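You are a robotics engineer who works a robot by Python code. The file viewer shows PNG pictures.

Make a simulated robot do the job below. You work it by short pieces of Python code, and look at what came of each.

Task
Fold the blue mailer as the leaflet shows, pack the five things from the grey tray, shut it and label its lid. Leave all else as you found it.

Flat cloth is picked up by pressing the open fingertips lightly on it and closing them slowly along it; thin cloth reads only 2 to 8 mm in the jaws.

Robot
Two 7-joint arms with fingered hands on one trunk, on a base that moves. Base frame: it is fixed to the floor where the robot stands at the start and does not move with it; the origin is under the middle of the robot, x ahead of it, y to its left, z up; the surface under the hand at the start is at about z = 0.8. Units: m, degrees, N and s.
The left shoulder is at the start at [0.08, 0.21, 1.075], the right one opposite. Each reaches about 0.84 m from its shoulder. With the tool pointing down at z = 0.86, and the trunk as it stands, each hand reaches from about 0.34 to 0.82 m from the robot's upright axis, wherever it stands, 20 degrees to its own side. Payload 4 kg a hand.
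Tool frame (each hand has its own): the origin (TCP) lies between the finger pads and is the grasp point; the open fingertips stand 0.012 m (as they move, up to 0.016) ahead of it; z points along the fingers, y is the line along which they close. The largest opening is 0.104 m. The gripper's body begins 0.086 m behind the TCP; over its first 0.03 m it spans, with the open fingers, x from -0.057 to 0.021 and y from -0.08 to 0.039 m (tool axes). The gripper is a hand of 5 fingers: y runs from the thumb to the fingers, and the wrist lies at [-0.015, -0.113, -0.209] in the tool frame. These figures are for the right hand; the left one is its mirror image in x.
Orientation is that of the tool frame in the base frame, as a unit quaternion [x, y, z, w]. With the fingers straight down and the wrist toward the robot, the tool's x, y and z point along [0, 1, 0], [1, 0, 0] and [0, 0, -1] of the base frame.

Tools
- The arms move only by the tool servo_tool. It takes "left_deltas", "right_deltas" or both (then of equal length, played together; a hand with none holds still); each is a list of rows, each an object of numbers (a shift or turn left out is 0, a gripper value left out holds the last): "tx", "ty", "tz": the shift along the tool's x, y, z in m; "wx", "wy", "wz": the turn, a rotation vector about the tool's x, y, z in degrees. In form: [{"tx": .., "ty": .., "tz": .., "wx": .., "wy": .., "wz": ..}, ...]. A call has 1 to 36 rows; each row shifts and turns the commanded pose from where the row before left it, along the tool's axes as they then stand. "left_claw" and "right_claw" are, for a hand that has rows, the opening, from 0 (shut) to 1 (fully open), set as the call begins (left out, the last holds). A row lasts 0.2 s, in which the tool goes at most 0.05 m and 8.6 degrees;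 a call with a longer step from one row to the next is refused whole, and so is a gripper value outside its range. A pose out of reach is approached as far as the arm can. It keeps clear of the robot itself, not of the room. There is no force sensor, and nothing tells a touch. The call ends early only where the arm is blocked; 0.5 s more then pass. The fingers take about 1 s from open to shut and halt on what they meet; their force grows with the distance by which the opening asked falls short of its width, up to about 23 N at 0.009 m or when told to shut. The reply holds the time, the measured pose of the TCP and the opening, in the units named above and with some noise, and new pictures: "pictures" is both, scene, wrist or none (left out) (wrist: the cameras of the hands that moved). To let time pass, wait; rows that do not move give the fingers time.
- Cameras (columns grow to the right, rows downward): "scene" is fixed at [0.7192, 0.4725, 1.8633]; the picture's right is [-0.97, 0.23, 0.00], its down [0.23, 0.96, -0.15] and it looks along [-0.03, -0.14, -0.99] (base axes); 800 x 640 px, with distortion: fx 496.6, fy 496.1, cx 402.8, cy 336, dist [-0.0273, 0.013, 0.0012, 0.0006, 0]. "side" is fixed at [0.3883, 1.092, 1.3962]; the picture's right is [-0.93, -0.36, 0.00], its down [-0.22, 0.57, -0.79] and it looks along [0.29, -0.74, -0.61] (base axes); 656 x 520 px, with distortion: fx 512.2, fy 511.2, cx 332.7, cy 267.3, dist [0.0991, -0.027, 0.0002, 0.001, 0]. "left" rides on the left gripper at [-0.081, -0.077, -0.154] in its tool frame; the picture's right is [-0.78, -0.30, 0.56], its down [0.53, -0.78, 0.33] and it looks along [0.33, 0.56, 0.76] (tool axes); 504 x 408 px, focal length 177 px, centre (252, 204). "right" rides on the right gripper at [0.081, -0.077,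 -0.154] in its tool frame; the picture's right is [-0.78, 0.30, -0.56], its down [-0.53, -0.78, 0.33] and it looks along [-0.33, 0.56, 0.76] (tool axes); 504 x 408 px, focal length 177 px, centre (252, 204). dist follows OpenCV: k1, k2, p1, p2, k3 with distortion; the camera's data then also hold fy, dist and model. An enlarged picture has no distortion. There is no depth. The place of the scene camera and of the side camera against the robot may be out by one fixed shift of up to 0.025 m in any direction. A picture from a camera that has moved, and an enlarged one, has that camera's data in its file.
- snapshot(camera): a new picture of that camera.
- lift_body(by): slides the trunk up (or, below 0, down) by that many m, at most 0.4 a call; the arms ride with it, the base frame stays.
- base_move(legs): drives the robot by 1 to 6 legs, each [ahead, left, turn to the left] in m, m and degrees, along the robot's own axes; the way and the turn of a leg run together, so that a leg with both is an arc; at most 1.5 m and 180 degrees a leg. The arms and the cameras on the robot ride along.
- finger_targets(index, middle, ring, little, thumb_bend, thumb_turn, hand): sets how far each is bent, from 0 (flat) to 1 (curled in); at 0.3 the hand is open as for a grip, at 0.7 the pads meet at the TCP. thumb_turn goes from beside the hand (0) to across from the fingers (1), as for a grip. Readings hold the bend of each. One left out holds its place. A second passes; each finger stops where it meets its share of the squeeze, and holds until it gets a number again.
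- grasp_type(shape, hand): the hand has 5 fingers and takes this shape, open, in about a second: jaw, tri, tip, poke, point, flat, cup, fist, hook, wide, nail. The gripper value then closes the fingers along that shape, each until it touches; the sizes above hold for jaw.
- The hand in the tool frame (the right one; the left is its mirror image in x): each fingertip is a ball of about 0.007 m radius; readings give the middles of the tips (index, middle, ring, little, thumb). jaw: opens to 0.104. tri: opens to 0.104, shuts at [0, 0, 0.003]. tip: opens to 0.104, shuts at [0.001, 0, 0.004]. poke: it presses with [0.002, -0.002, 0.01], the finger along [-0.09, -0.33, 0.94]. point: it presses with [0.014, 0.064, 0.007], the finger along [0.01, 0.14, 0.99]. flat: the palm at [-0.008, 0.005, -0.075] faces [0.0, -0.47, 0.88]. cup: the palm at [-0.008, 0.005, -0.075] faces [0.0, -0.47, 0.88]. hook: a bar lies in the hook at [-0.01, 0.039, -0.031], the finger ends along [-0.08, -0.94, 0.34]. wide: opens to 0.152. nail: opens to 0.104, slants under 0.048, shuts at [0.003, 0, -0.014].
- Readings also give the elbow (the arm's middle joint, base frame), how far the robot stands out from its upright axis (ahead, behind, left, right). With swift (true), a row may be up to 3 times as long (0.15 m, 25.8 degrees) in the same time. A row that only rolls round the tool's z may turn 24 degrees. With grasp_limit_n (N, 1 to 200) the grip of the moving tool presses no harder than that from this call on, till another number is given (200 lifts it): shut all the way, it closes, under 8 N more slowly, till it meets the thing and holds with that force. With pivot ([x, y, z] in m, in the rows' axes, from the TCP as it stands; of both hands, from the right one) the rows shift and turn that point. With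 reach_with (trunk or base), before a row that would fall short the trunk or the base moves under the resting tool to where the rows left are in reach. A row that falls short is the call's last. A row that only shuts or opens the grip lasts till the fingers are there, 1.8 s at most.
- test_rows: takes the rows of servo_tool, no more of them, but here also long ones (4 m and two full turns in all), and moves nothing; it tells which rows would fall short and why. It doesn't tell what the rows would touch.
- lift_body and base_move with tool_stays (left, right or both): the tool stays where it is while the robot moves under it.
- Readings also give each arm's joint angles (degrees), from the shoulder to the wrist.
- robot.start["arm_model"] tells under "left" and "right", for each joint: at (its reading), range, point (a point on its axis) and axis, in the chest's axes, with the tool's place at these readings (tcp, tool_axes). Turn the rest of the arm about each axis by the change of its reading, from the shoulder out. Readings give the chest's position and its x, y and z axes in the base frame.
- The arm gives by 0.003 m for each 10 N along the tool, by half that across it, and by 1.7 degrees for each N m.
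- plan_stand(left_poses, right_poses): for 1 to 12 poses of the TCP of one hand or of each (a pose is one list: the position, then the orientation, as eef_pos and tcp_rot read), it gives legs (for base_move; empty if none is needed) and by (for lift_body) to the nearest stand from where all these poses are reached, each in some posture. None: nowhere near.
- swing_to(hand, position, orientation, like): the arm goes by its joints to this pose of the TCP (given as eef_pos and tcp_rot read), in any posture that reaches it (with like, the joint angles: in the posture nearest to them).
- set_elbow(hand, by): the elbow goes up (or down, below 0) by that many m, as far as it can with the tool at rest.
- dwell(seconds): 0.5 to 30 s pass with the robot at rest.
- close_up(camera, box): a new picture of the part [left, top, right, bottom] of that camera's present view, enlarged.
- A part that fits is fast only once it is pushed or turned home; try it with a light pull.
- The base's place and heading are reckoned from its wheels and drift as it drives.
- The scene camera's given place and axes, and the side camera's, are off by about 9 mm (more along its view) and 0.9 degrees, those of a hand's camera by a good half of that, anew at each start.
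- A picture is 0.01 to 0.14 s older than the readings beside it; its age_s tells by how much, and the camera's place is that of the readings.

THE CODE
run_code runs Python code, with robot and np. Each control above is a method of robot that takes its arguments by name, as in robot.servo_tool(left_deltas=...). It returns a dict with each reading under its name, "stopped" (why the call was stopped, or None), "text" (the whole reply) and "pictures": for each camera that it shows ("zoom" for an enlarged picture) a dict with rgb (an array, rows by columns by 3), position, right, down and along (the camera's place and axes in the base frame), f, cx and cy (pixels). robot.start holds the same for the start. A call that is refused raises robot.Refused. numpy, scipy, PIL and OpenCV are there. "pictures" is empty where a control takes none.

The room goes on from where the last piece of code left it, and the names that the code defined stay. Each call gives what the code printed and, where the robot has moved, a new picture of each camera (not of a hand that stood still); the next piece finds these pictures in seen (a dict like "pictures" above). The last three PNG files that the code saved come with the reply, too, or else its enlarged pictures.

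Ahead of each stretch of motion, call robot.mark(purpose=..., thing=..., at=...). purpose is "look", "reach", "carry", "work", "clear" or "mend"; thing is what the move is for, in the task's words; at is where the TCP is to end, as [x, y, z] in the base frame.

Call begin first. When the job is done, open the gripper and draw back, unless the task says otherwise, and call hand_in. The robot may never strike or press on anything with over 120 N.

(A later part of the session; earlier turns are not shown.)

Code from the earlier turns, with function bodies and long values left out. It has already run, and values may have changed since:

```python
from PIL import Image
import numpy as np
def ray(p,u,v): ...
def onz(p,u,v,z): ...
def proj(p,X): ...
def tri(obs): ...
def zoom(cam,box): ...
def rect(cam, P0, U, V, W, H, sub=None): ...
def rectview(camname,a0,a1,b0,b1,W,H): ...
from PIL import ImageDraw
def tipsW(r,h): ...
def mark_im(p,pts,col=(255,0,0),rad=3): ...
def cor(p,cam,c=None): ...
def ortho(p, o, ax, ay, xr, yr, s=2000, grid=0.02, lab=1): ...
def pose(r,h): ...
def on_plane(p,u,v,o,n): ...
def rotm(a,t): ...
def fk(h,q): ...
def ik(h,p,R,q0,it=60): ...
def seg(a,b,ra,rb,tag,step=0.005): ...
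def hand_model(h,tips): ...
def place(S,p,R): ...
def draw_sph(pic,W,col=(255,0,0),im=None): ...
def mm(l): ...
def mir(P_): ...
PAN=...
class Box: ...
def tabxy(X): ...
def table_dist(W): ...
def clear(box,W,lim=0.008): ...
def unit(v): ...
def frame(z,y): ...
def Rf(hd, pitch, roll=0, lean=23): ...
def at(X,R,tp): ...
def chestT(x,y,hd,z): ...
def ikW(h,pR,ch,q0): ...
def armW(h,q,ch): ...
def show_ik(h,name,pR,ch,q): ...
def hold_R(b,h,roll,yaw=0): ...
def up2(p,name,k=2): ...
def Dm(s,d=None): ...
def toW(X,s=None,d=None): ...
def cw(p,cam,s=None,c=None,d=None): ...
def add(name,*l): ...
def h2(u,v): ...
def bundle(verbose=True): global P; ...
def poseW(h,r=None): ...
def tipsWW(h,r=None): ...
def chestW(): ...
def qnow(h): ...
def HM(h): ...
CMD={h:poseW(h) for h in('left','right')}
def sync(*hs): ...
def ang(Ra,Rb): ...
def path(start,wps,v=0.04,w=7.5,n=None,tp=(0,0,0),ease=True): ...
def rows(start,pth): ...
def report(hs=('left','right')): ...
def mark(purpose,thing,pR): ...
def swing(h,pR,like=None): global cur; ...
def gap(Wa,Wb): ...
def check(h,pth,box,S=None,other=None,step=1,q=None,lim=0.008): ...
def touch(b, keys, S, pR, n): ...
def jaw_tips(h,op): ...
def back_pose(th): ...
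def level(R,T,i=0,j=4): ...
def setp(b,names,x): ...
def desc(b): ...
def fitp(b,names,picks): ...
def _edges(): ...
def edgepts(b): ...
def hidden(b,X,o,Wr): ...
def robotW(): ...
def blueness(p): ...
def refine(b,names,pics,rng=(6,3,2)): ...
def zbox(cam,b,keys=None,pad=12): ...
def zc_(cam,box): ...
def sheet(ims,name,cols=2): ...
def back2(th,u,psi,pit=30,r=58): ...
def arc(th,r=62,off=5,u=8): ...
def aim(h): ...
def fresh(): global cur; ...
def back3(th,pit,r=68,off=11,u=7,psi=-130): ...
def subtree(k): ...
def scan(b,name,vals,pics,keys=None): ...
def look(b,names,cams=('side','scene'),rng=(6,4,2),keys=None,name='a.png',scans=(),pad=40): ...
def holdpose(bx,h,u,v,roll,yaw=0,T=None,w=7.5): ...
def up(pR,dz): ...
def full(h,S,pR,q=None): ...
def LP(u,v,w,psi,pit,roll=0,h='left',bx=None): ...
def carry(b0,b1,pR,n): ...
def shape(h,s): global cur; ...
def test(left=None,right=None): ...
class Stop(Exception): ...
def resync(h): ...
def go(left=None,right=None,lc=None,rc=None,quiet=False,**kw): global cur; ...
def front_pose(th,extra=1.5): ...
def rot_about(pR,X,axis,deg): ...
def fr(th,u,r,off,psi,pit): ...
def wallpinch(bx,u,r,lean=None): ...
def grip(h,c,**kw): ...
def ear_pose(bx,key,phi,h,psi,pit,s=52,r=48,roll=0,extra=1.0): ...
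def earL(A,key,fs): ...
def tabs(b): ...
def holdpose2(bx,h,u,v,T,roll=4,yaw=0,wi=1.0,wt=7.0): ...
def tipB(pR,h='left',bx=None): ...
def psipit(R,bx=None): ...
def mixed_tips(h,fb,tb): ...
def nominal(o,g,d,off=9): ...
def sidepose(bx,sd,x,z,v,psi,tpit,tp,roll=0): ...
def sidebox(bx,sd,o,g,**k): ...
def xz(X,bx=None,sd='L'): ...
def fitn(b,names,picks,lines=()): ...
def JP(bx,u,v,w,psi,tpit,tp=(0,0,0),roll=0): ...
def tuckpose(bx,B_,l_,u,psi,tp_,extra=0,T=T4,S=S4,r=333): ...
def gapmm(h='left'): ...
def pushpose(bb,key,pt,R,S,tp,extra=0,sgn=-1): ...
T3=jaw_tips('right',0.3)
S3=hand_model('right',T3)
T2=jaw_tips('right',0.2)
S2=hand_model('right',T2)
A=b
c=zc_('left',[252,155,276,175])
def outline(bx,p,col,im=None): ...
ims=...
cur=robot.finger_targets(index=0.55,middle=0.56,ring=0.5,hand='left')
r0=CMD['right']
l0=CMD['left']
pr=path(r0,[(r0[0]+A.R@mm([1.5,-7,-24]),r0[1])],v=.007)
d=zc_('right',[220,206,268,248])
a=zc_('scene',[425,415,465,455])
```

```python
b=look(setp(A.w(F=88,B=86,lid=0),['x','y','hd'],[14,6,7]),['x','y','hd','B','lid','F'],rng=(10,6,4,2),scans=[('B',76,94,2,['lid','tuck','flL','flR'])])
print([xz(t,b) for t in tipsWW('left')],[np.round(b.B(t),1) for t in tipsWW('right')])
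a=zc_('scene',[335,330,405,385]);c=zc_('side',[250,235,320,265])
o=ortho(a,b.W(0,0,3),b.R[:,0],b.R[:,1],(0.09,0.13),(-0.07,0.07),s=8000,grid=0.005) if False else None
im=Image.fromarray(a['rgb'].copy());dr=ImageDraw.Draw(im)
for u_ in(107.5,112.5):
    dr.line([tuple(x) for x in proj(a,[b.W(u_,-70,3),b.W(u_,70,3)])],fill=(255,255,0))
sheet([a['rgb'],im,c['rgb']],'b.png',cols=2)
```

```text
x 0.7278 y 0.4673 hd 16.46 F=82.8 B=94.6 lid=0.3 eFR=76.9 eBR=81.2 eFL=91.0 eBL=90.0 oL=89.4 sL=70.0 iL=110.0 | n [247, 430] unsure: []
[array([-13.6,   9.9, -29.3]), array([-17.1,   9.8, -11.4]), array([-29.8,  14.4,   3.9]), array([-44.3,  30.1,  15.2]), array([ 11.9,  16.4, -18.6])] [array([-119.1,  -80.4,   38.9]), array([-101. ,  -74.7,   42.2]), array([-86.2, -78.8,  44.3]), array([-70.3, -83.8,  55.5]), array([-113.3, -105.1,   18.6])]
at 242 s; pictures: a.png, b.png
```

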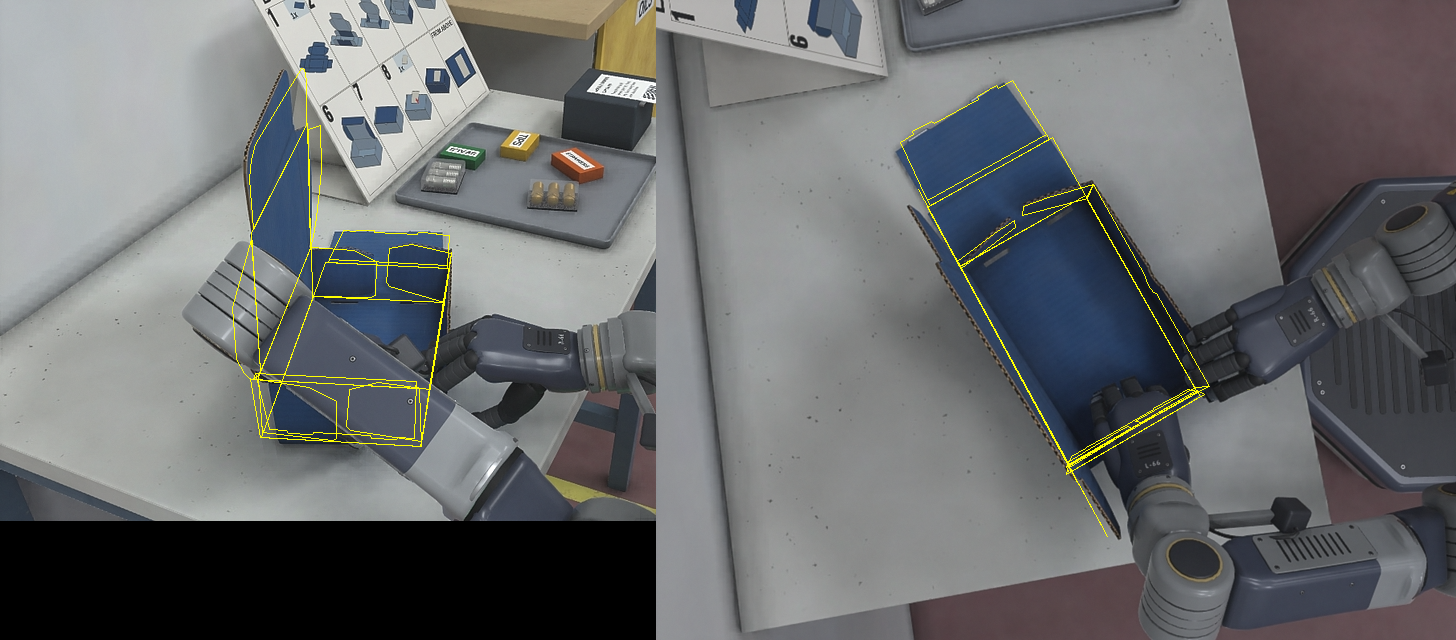

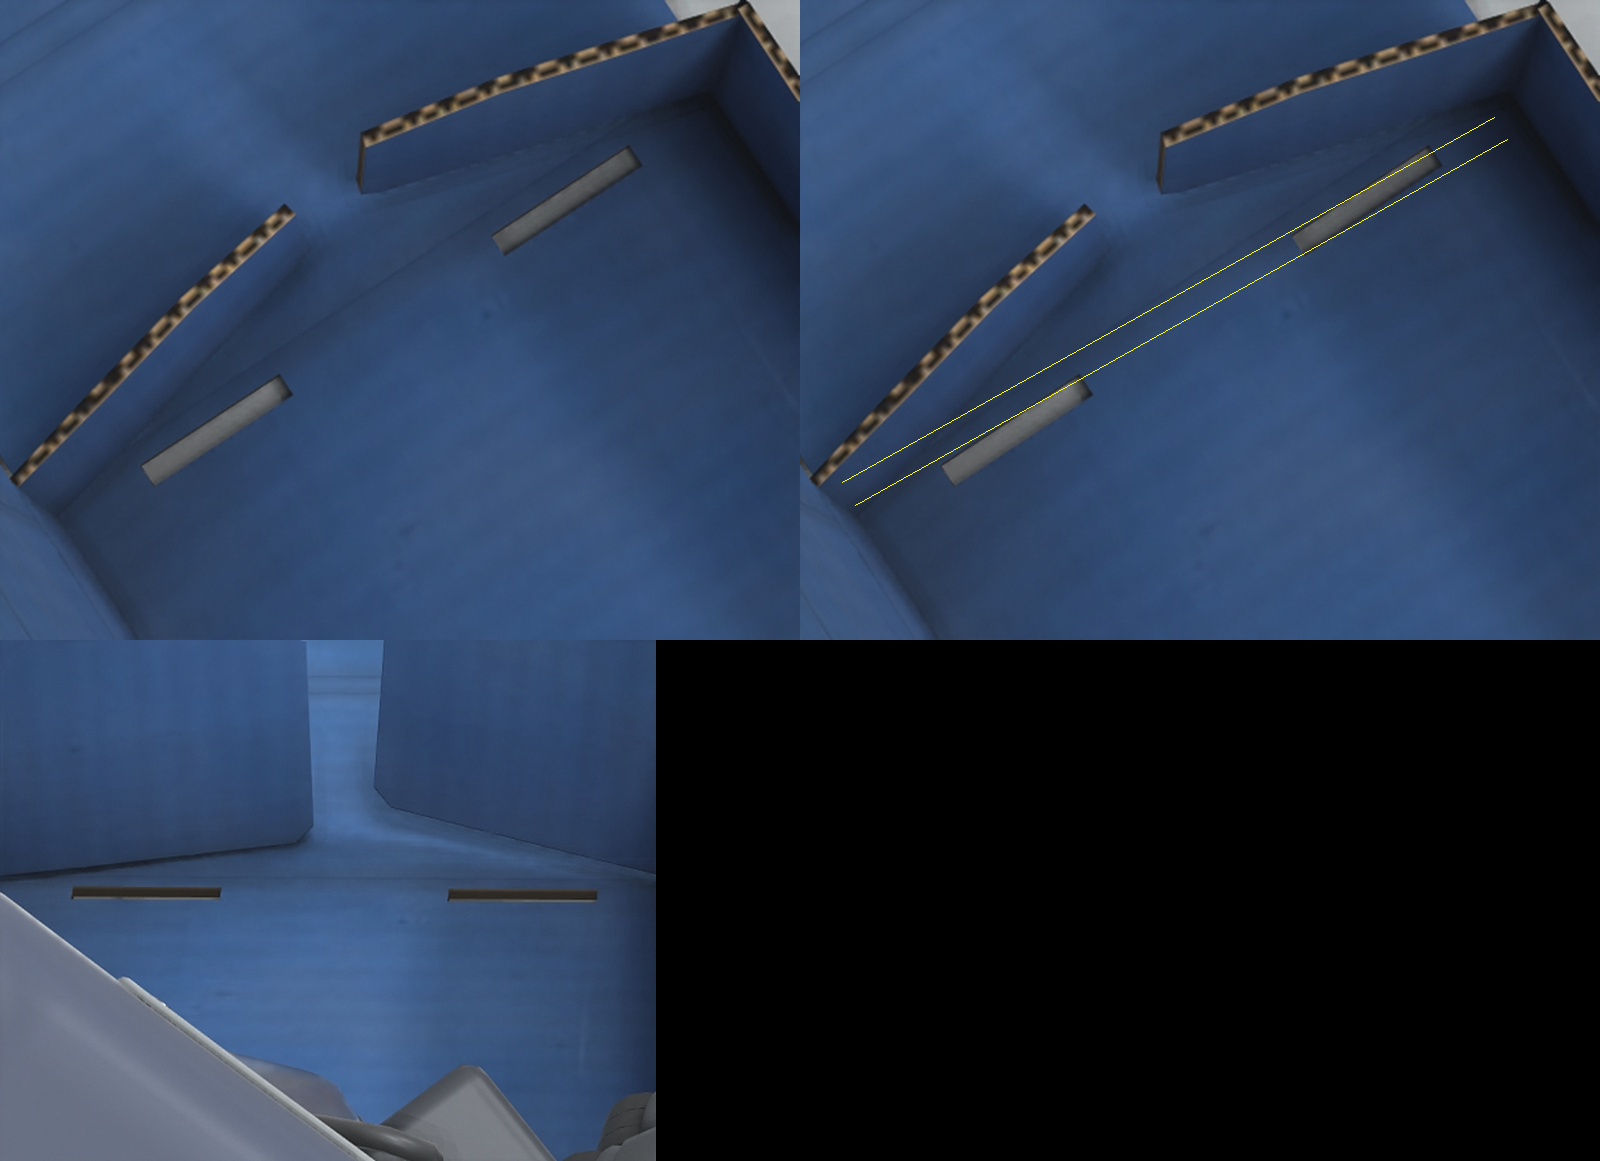

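```python
b=fitn(b.w(B=86,lid=0,F=86),['x','y','hd'],[(a,'base',110,39.5,1.5,217,430),(a,'base',110,-39.5,1.5,567,200),(PICS[1],'iR',263.5,68,0,895-656,151),(PICS[1],'iR',263.5,-68,0,1005-656,83)])
b=refine(b,['x','y','hd','B','lid','F','eFR','eBR'],PICS,rng=(6,4,2));A=b
sheet([b.draw(p) for p in PICS],'a.png')
print([xz(t,b) for t in tipsWW('left')],[np.round(b.B(t),1) for t in tipsWW('right')])
print(clear(A,place(HM('right'),*poseW('right')),.004));print(clear(A,place(HM('left'),*poseW('left')),.004))
c=zc_('left',[200,120,330,250]);d=zc_('right',[200,150,320,280])
sheet([c['rgb'],d['rgb']],'b.png')
```

```text
x 0.7186 y 0.4664 hd 20.16 F=86.0 B=86.0 eFR=76.9 eBR=81.2 eFL=91.0 eBL=90.0 oL=89.4 sL=70.0 iL=110.0 res mm [-0.7 -0.1  0.1  0.   1.7  0.2 -0.5 -0.2]
x 0.7183 y 0.4650 hd 20.57 F=86.7 B=80.5 lid=9.2 eFR=76.0 eBR=91.5 eFL=91.0 eBL=90.0 oL=89.4 sL=70.0 iL=110.0 | n [187, 394] unsure: []
[array([-13. ,   9.9, -12.2]), array([-17.7,   9.8,   5.5]), array([-31.5,  14.4,  19.7]), array([-46.8,  30.1,  30. ]), array([11.8, 16.4,  0.3])] [array([-123.3,  -61.9,   38.9]), array([-104.9,  -57.6,   42.2]), array([-90.4, -62.7,  44.3]), array([-75. , -68.8,  55.5]), array([-119.4,  -87. ,   18.6])]
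little-F:-6.0 middle-iL:-5.2 middle-sL:-4.0 middle-eFL:-3.3 itip-oL:-1.8 index-oL:-1.5 index-sL:0.4
itip-iL:-1.7 index-iL:-1.3 itip-eFL:-0.4 index-eFL:-0.1 middle-base:1.1 itip-base:1.2 index-sL:1.6
at 242 s; pictures: a.png, b.png
```

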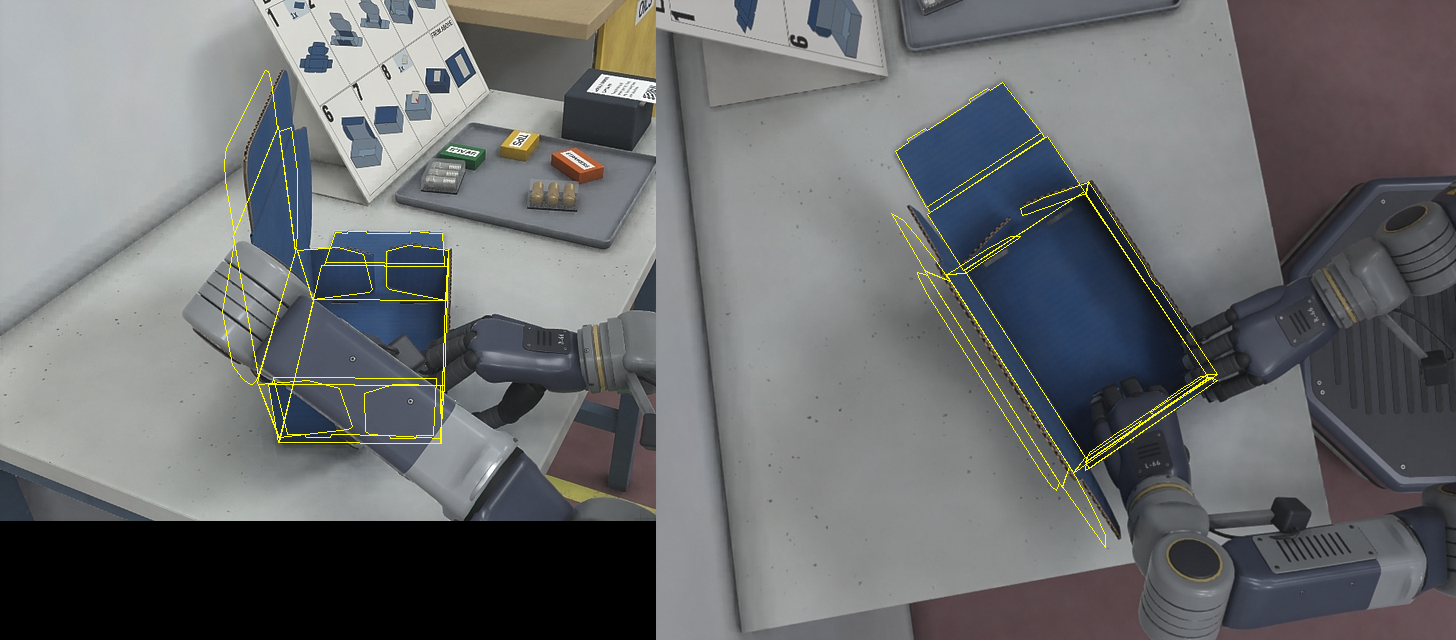

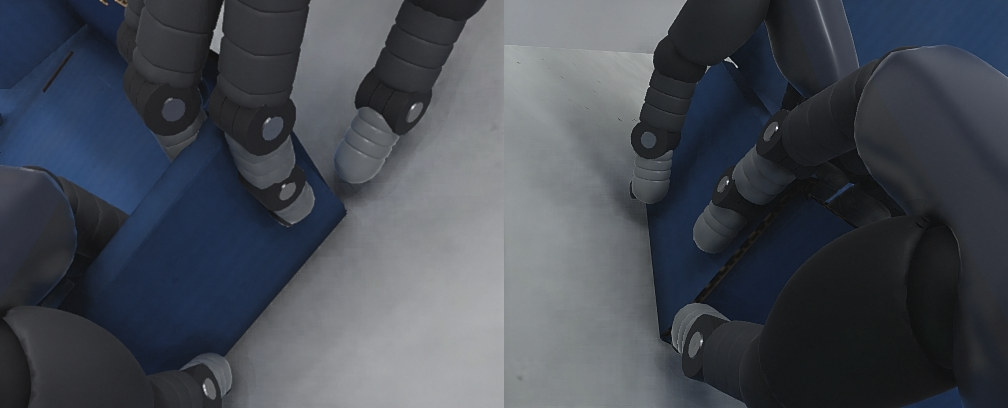

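```python
A=A.w(B=87,lid=0,eBR=81,F=86)
G=Box(0.690,0.510,-14,**A.a)
T55=jaw_tips('right',0.55);S55=hand_model('right',T55)
r0=CMD['right'];l0=CMD['left']
sb=sidepose(G,'R',175,115,-60,45,45,T55[0])
pr=[r0]+path(r0,[up(r0,0.06),(r0[0]+[-0.03,-0.06,0.085],r0[1]),sb],v=[.018,.04,.045],tp=T2[0])
check('right',pr,A,S2,full('left',HM('left'),poseW('left')),step=2)
if test(right=pr):
    mark('clear','blue mailer (left wall)',sb)
    go(left=[up(l0,-0.004)],right=pr)
    b=look(A,['x','y','hd','B','F'],rng=(8,5,3,2))
    a=zc_('scene',[415,400,475,460]);c=zc_('left',[225,130,305,210])
    sheet([a['rgb'],c['rgb']],'b.png')
```

```text
0 [ -9 -13 -25 104 -25 -16  20]  little-F:-8.2 middle-iL:-5.7 middle-sL:-4.7 middle-eFL:-3.8 itip-oL:-3.1 index-oL:-2.2 middle-oL:0.5 (24, 'middle', 'index')
2 [-11 -11 -24 109 -22 -22  17]  middle-iL:-3.6 itip-oL:-3.4 middle-sL:-2.6 middle-eFL:-1.8 itip-sL:-1.7 index-sL:-0.5 index-oL:-0.4 (21, 'middle', 'index')
4 [-12  -9 -24 114 -19 -29  15]  thumb-F:-0.7 thumb-eFL:0.2 thumb-oL:1.1 thumb-sL:4.5 thumb-iL:5.8 (20, 'middle', 'palm')
6 [-17 -18  -5 125  11 -31 -12]   (78, 'itip', 'index')
8 [-29 -25  28 125  59 -35 -47]   (143, 'itip', 'index')
10 [-32 -21  53 117  86 -57 -67]   (216, 'itip', 'index')
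12 [-66 -14 105 100  93 -79 -75]   (296, 'itip', 'index')
13 [-71 -22 106  95 100 -76 -77]   (317, 'itip', 'index')
every row is in reach
left tcp [0.6755 0.5807 0.8183] off mm [-1.3 -2.2  3.6] deg 1.0 open 0.0111 q [  -7   31    8   80   31 -100  -69] elbow [0.42 0.74 0.9 ]
right tcp [0.5373 0.2225 0.8975] off mm [-1.1  1.1  1.1] deg 0.2 open 0.0216 q [-70 -21 106  95 100 -77 -77] elbow [0.14 0.3  0.89]
x 0.7075 y 0.4665 hd 15.94 F=86.5 B=85.0 eFR=76.0 eBR=81.0 eFL=91.0 eBL=90.0 oL=89.4 sL=70.0 iL=110.0 | n [301, 516] unsure: []
at 246 s; pictures: scene, right, side, a.png, b.png
```

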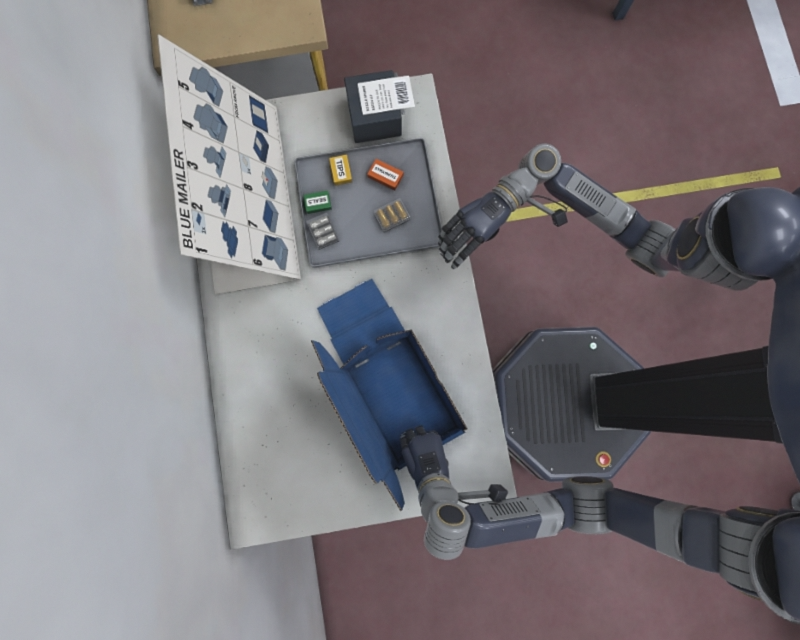

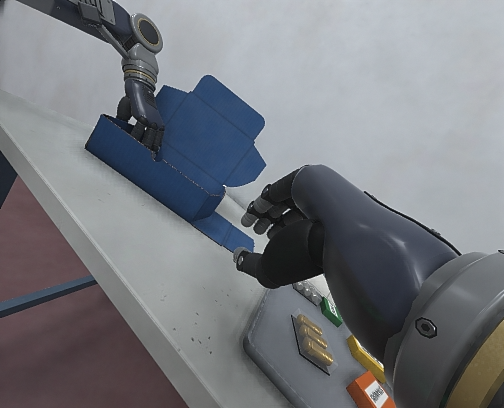

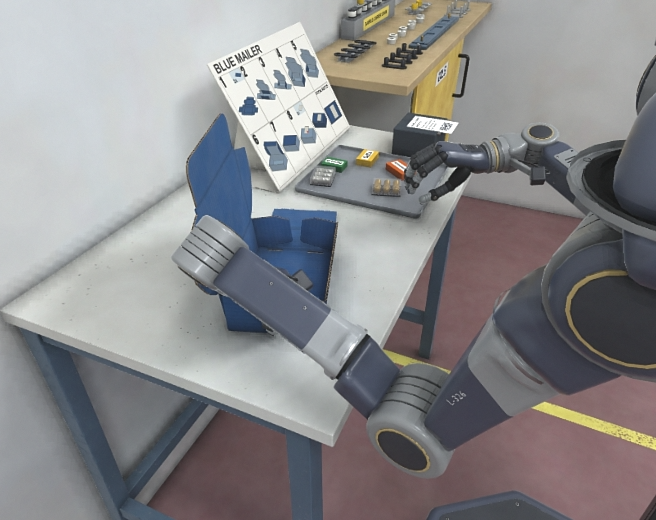

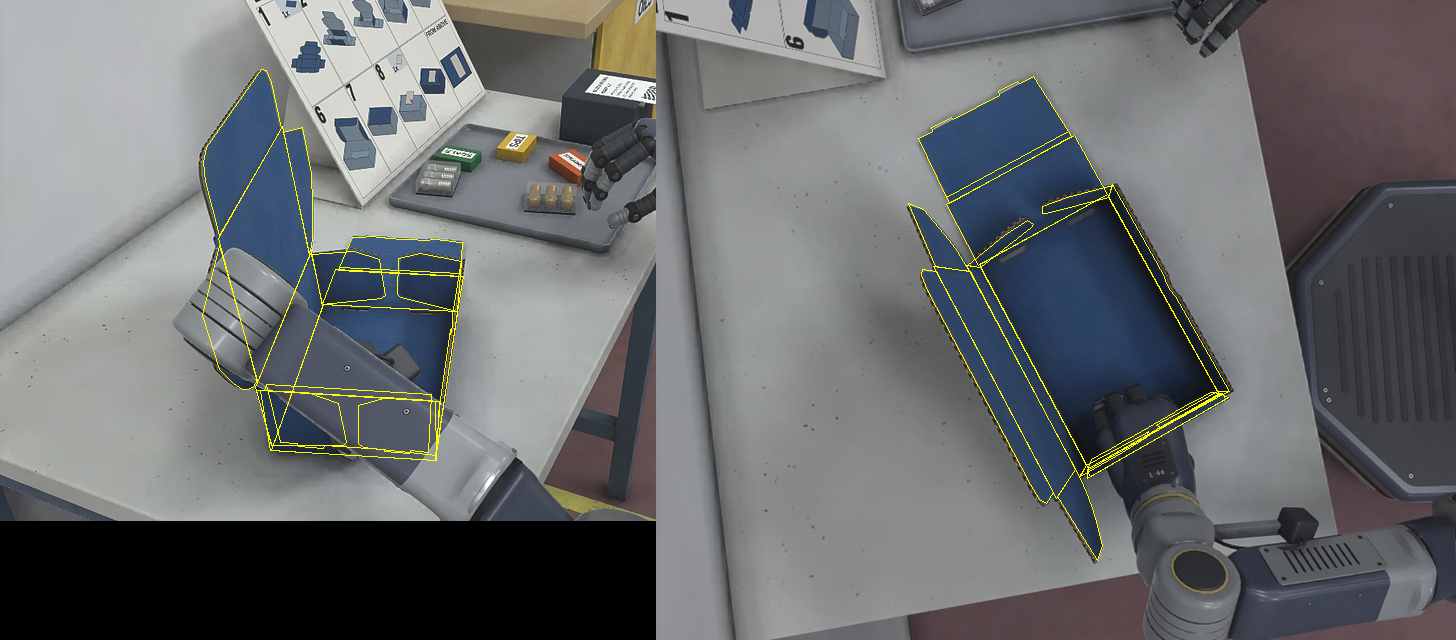

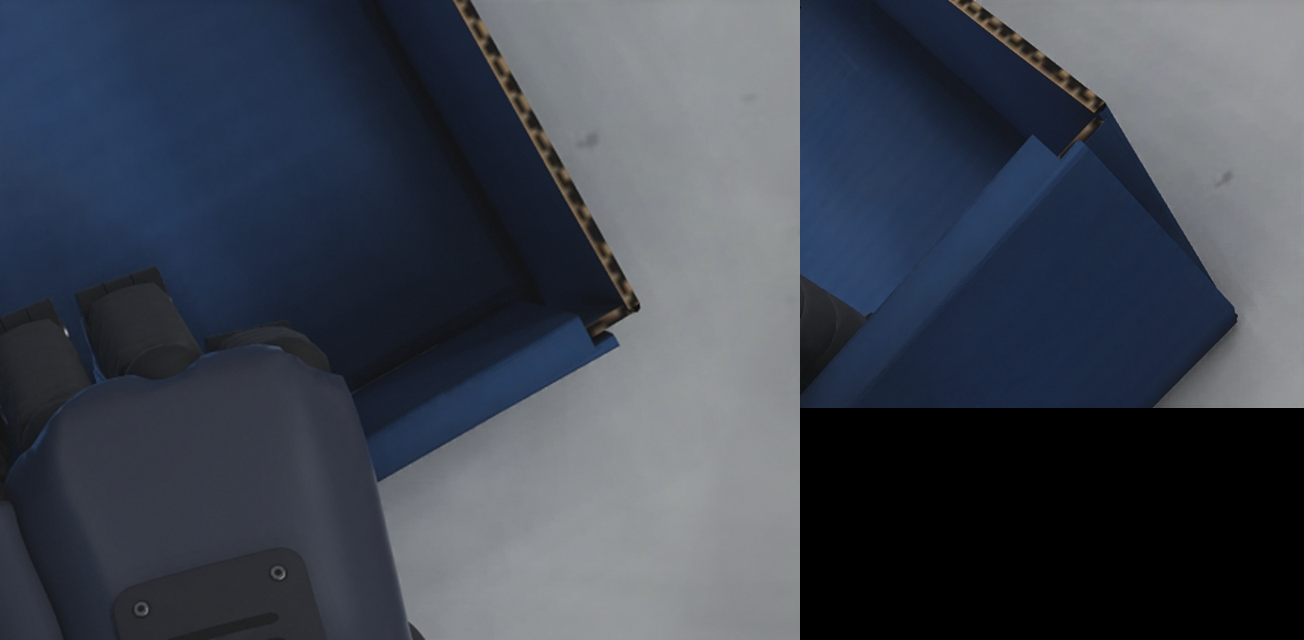

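```python
A=b.w(F=85)
l0=CMD['left']
mark('carry','blue mailer (square it up on the table)',G.W(-112,0,20))
go(left=[up(l0,0.006)],quiet=True)
cur=robot.finger_targets(index=0.74,middle=0.74,thumb_bend=0.74,hand='left')
print(cur['left_bend'],cur['left_opening'],gapmm())
b=look(setp(A,['x','y','hd'],[-14,0,-7]),['x','y','hd'],rng=(12,8,5,3))
```

```text
[0.63, 0.7, 0.51, 0.45, 0.7, 1.0] 0.007 19.1
x 0.6992 y 0.4706 hd 10.63 F=85.0 B=85.0 eFR=76.0 eBR=81.0 eFL=91.0 eBL=90.0 oL=89.4 sL=70.0 iL=110.0 | n [178, 364] unsure: []
at 248 s; pictures: scene, left, side, a.png
```

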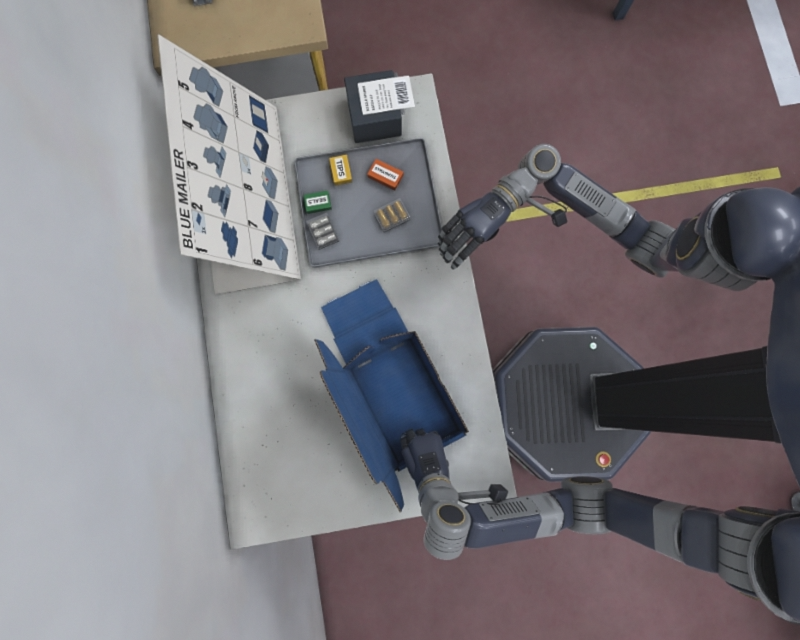

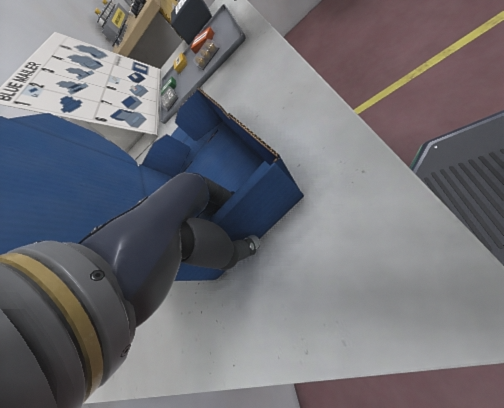

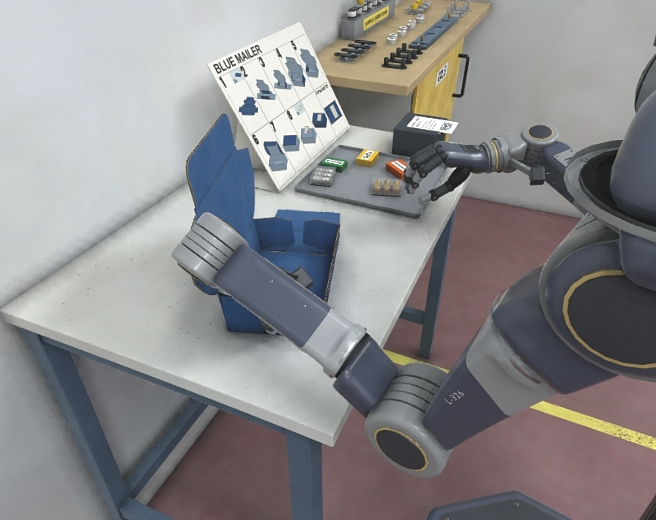

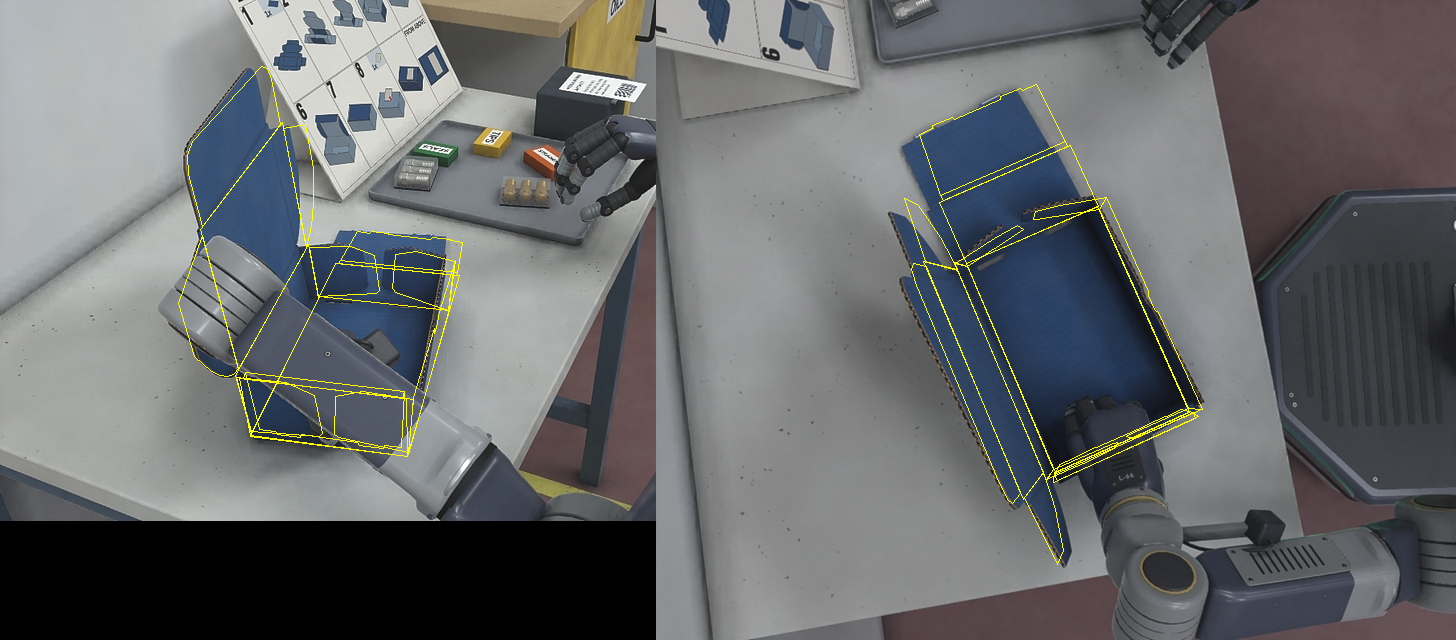

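```python
from scipy.optimize import minimize
def silfit(b,names,pics,steps=None,dn=2):
    M=[]
    for p in pics:
        rgb=p['rgb'].astype(float)[::dn,::dn];bl=blueness(p)[::dn,::dn]
        sat=(rgb.max(2)-rgb.min(2))/(rgb.max(2)+1)
        X,_=edgepts(b);uv=proj(p,X)/dn;near=Image.new('L',bl.shape[::-1]);d=ImageDraw.Draw(near)
        for x,y in uv[::3]: d.ellipse([x-32,y-32,x+32,y+32],fill=1)
        M.append((p,(bl>.55)&(np.array(near)>0),(sat<.14)&(rgb.mean(2)>95)))
    def cost(x):
        c=setp(b,names,x);T=c.frames();tot=0
        for p,bl,tb in M:
            im=Image.new('L',(bl.shape[1]*2,bl.shape[0]*2));d=ImageDraw.Draw(im)
            for k,(R,t) in T.items():
                P=np.c_[mm(PAN[k][3]),np.zeros(len(PAN[k][3]))]@R.T+t;d.polygon([tuple(q) for q in proj(p,P)/dn*2],fill=255)
            m=np.array(im.resize(bl.shape[::-1],Image.BOX))/255.
            tot+=((1-m)*bl).sum()+(m*tb).sum()*.7
        return tot
    x0=np.zeros(len(names))
    for s in(1,.35):
        st=np.array([8 if n in('x','y') else 4 if n=='hd' else 6 for n in names])*s
        x0=minimize(cost,x0,method='Nelder-Mead',options=dict(initial_simplex=np.vstack([x0,x0+np.diag(st)]),xatol=.2,fatol=2,maxfev=120*len(names))).x
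    return setp(b,names,x0)
def look2(b,names,sil=None,cams=('side','scene'),name='a.png',pad=55,rng=(4,3,2)):
    pics=[zbox(c,b,None,pad=pad) for c in cams];b=silfit(b,sil or names,pics);b=refine(b,names,pics,rng=rng)
    sheet([b.draw(p) for p in pics],name);globals()['PICS']=pics;return b
A=look2(b,['x','y','hd','B'])
G=Box(0.690,0.510,-14,**A.a)
pc=carry(A,G,CMD['left'],10)
check('left',pc,None,HM('left'),full('right',HM('right'),poseW('right')),step=3)
print(test(left=pc))
print(robot.start['arm_model']['right']['range'])
```

```text
x 0.7048 y 0.4699 hd 14.44 F=85.0 B=85.2 eFR=76.0 eBR=81.0 eFL=91.0 eBL=90.0 oL=89.4 sL=70.0 iL=110.0 | n [336, 519] unsure: []
0 [  -5   33    7   78   31 -101  -71]   (319, 'upper', 'upper')
3 [   0   37    2   70   35 -104  -80]   (320, 'upper', 'upper')
6 [   5   44   -5   60   40 -107  -90]   (320, 'upper', 'upper')
9 [   9   48  -12   53   44 -107  -96]   (320, 'upper', 'upper')
every row is in reach
True
[[-107.0, 107.0], [-66.0, 124.0], [-147.0, 147.0], [2.0, 147.0], [-164.0, 164.0], [-115.0, 115.0], [-172.0, 172.0]]
at 248 s; pictures: scene, side, a.png
```

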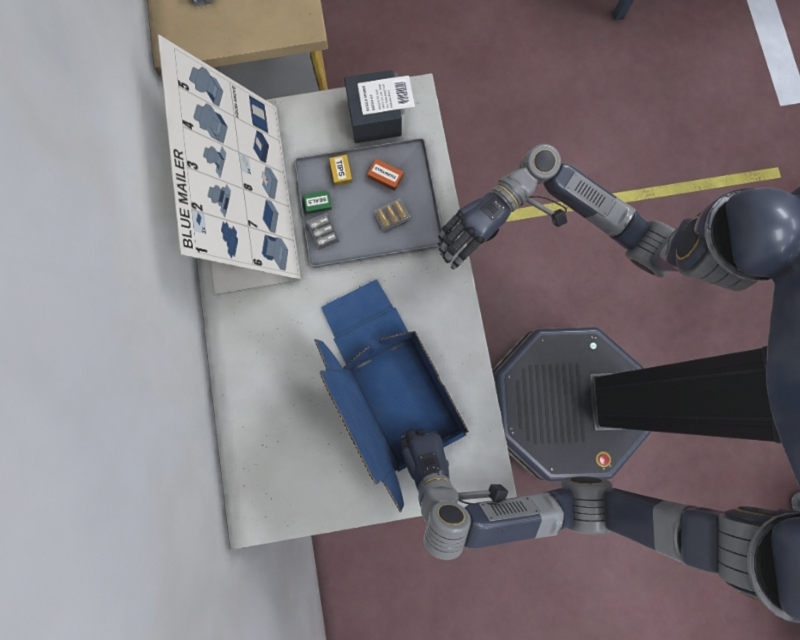

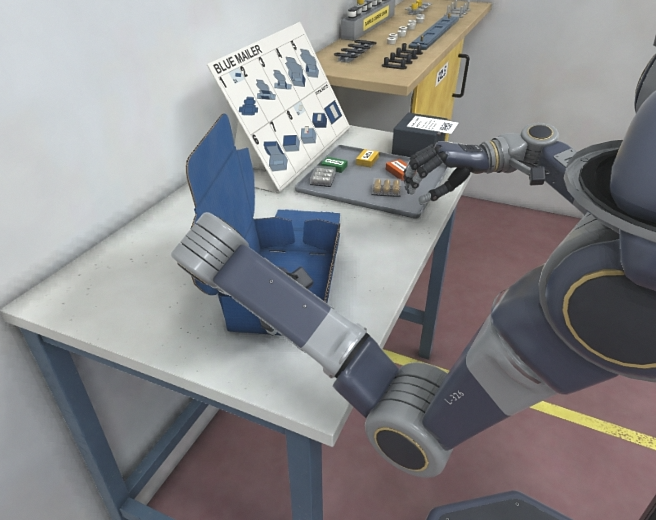

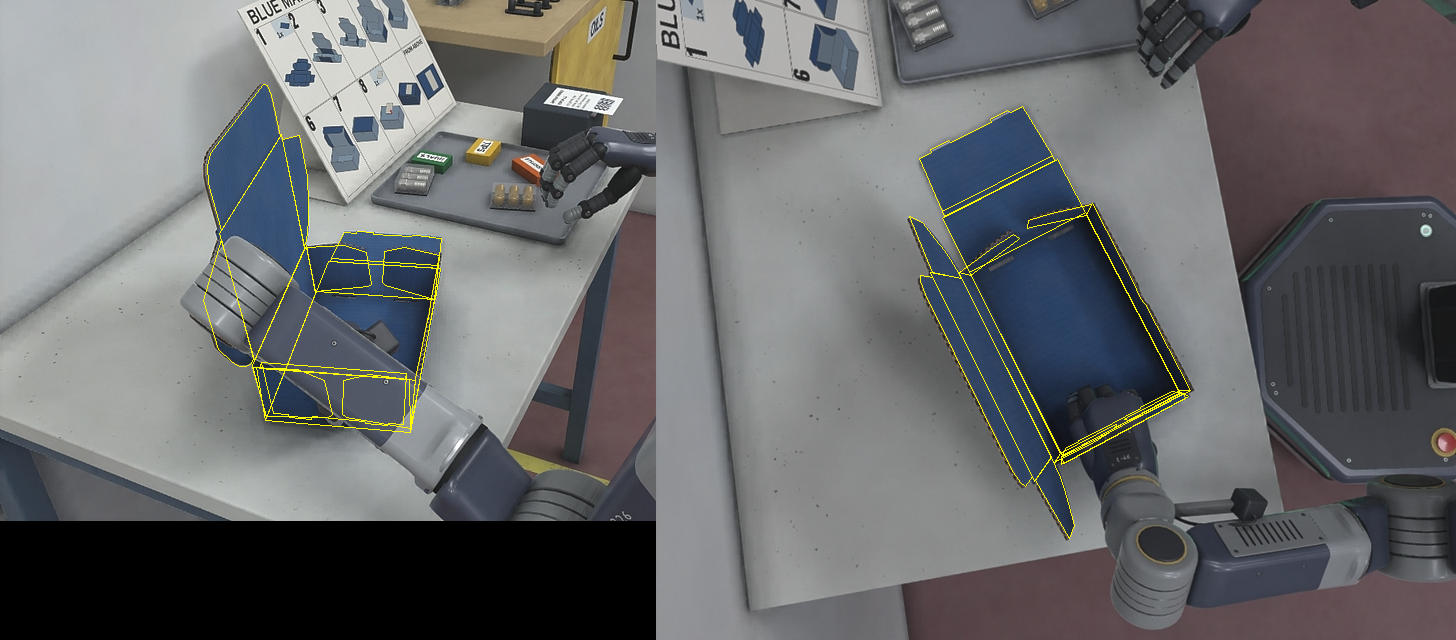

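```python
def Rside(G):
    W=[('ins0',(165,50,-40,52,44),.3),('ins',(108,50,-38,55,44),.3),('a',(78,92,-32,64,42),.55),('b',(35,120,-24,74,42),.55),('c',(-18,126,-18,80,45),.55),('d',(-34,116,-14,83,48),.55),('e',(-38,102,-12,85,52),.55),('f',(-35,89,-10,87,55),.55),('g',(-30,79,-10,88,57),.55),
       ('h',(-46,68,-10,90,61),.55),('i',(-55,53,-10,90,67),.55),('j',(-53,36,-10,90,79),.55),('k',(-46,21,-10,90,90),.55),('l',(-39,12,-10,90,98),.55)]
    return [(n,sidepose(G,'R',*w,jaw_tips('right',op)[0]),op) for n,w,op in W]
RS=Rside(G);q=qnow('right')
OLg=full('left',HM('left'),pc[-1])
for n,p,op in RS:
    q,e=ikW('right',p,chestW(),q);W=np.vstack([place(hand_model('right',jaw_tips('right',op)),*p),armW('right',q,chestW())])
    print(n,np.round(np.degrees(q)).astype(int),round(e,4),xz(p[0]+p[1]@jaw_tips('right',op)[4],G,'R'),round(table_dist(W).min()*1000),gap(W,OLg))
print(robot.test_rows(right_deltas=rows(CMD['right'],[p for n,p,op in RS]))['text'])
```

```text
ins0 [-86 -27 107  78 110 -73 -92] 0.0001 [194.6  17.5 -55.5] 11 (320, 'upper', 'upper')
ins [-87 -24 102  82 107 -69 -90] 0.0001 [138.3  17.5 -51.9] 11 (280, 'itip', 'ring')
a [-98 -32 105  79 116 -71 -90] 0.0001 [124.7  39.  -48.1] 33 (252, 'itip', 'ring')
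b [-106  -44   97   78  129  -65  -90] 0.0231 [ 83.8  67.  -31.8] 61 (213, 'itip', 'middle')
c [-106  -49   87   84  129  -54  -85] 0.0734 [ 34.   75.7 -21.1] 69 (161, 'itip', 'middle')
d [-106  -53   82   84  129  -50  -83] 0.1116 [ 20.7  68.4 -14.7] 62 (144, 'itip', 'middle')
e [-106  -54   80   87  129  -48  -85] 0.1024 [ 19.8  58.3 -11. ] 52 (137, 'middle', 'ring')
f [-106  -54   79   86  125  -49  -82] 0.1201 [24.9 48.4 -7.1] 42 (136, 'middle', 'ring')
g [-106  -55   79   86  125  -49  -84] 0.1129 [31.3 40.5 -6.1] 34 (139, 'middle', 'ring')
h [-106  -35  100   83   90  -72  -66] 0.1736 [17.6 33.9 -4. ] 27 (121, 'middle', 'ring')
i [-106  -39   94   85   89  -66  -62] 0.1739 [11.9 25.7 -4. ] 19 (111, 'middle', 'ring')
j [-106  -53   77   97   96  -47  -66] 0.1328 [18.1 23.2 -4. ] 17 (108, 'middle', 'ring')
k [-106  -23  103   95   61  -94  -47] 0.2362 [26.2 22.  -4. ] 15 (107, 'middle', 'ring')
l [-106  -23  101   97   58 -102  -35] 0.2883 [32.4 23.  -4. ] 6 (108, 'middle', 'ring')
right hand would fall short: row 4, 5, 6, 7, 8, 9, 10, 11, 12, 13, 14 (row 4: joint 1 at its end (1 is at the shoulder); short by 0.011 m and 2.0 degrees; another posture of the arm reaches the last pose; with reach_with the robot looks for a place from which the rows are in reach)
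right fingertips at the last pose, as now bent (base frame): [[0.664, 0.426, 0.82], [0.681, 0.423, 0.82], [0.696, 0.42, 0.823], [0.713, 0.419, 0.835], [0.661, 0.39, 0.826]]
at 248 s; pictures: scene, side
```

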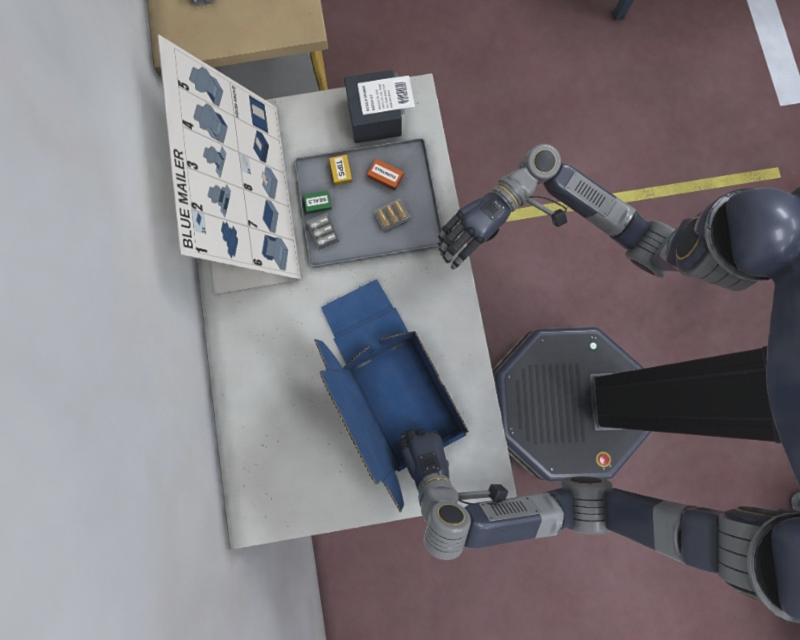

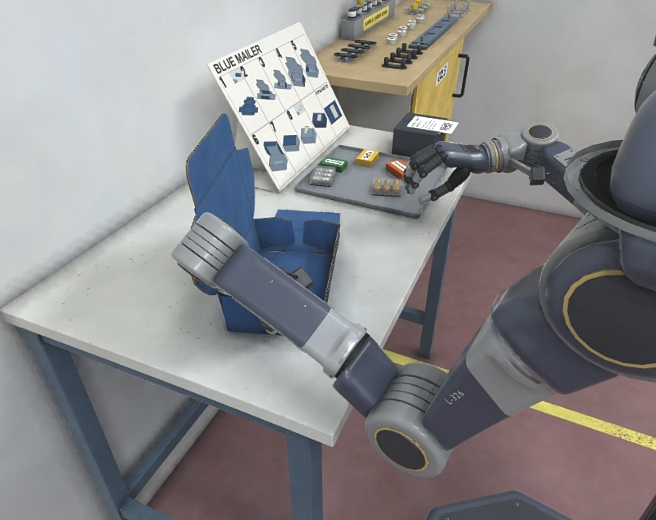

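```python
ch=chestW();q0=qnow('right')
pre=sidepose(G,'R',185,95,-45,50,44,T3[0])
for seed in([5,10,45,90,75,-95,-90],[-10,0,60,95,80,-85,-85],[10,15,35,90,70,-95,-90]):
    q1,e=ikW('right',pre,ch,np.radians(seed));print(np.round(np.degrees(q1)).astype(int),round(e,4),np.round(ch[0]+ch[1]@fk('right',q1)[2][3],3))
q1,_=ikW('right',pre,ch,np.radians([0,5,50,92,75,-90,-88]));print(np.round(np.degrees(q1)))
for t in np.linspace(0,1,7):
    qq=q0*(1-t)+q1*t;p,R,pts,ax=fk('right',qq);pw=ch[0]+ch[1]@p;W=place(S3,pw,ch[1]@R);print(round(t,2),np.round(pw,3),round(W[:,2].min(),3),np.round(ch[0]+ch[1]@pts[3],3))
q=q1
for n,p,op in RS:
    q,e=ikW('right',p,ch,q);print(n,np.round(np.degrees(q)).astype(int),round(e,4))
```

```text
[  14   20   45   84   71 -107  -84] 0.0001 [0.289 0.343 0.887]
[   5   24   58   84   65 -112  -86] 0.0001 [0.315 0.353 0.895]
[  19   18   38   84   74 -105  -83] 0.0001 [0.278 0.339 0.884]
[  11.   21.   50.   84.   69. -109.  -84.]
0.0 [0.535 0.221 0.898] 0.877 [0.133 0.288 0.892]
0.17 [0.518 0.24  0.859] 0.838 [0.138 0.331 0.882]
0.33 [0.516 0.26  0.839] 0.819 [0.159 0.364 0.876]
0.5 [0.526 0.272 0.837] 0.816 [0.192 0.385 0.874]
0.67 [0.542 0.269 0.847] 0.826 [0.23  0.389 0.875]
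0.83 [0.556 0.249 0.865] 0.843 [0.267 0.376 0.88 ]
1.0 [0.56  0.212 0.885] 0.864 [0.297 0.347 0.889]
ins0 [  10   18   47   78   70 -104  -92] 0.0001
ins [  1  13  44  82  74 -97 -90] 0.0
a [   3   19   40   79   73 -104  -87] 0.0001
b [   2   26   34   76   73 -107  -84] 0.0001
c [  -1   29   28   74   71 -104  -81] 0.0
d [   0   31   23   71   69 -103  -82] 0.0
e [   1   33   19   69   66 -103  -83] 0.0
f [   3   34   15   66   65 -104  -85] 0.0
g [   5   35   12   64   64 -104  -86] 0.0
h [   4   36    8   64   62 -102  -85] 0.0
i [   4   36    4   65   59 -100  -83] 0.0
j [  4  37  -2  68  50 -99 -77] 0.0
k [   3   39   -8   69   43 -100  -73] 0.0
l [   3   40  -13   70   38 -100  -70] 0.0
at 248 s; pictures: none, as the robot has not moved
```

```python
pre=sidepose(G,'R',190,150,-45,50,44,T3[0])
q1,_=ikW('right',pre,ch,np.radians([15,18,42,88,72,-103,-82]));print(np.round(np.degrees(q1)))
zs=[]
for t in np.linspace(0,1,9):
    p,R,pts,ax=fk('right',q0*(1-t)+q1*t);zs.append(place(S3,ch[0]+ch[1]@p,ch[1]@R)[:,2].min())
print(np.round(zs,3))
mark('reach','blue mailer (right side wall)',pre)
swing('right',pre,like=np.degrees(q1))
pc=carry(A,G,CMD['left'],9)
mark('carry','blue mailer (square it up on the table)',pc[-1])
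go(left=pc)
b=look2(G,['x','y','hd','B'])
```

```text
[  19.   23.   39.   90.   73. -109.  -73.]
[0.877 0.851 0.838 0.838 0.846 0.861 0.88  0.9   0.919]
None
right tcp [0.5594 0.206  0.9403] off mm [ 0.4 -0.9  0.4] deg 0.4 open 0.0216 q [  20   23   39   90   74 -109  -73] elbow [0.31 0.33 0.89]
left tcp [0.7189 0.6231 0.8197] off mm [-0.4  0.3 -1. ] deg 0.4 open 0.0071 q [   2   47    2   54   34 -110 -100] elbow [0.5  0.76 0.96]
x 0.6929 y 0.5082 hd -13.24 F=85.0 B=85.4 eFR=76.0 eBR=81.0 eFL=91.0 eBL=90.0 oL=89.4 sL=70.0 iL=110.0 | n [341, 536] unsure: []
at 254 s; pictures: scene, right, left, side, a.png
```

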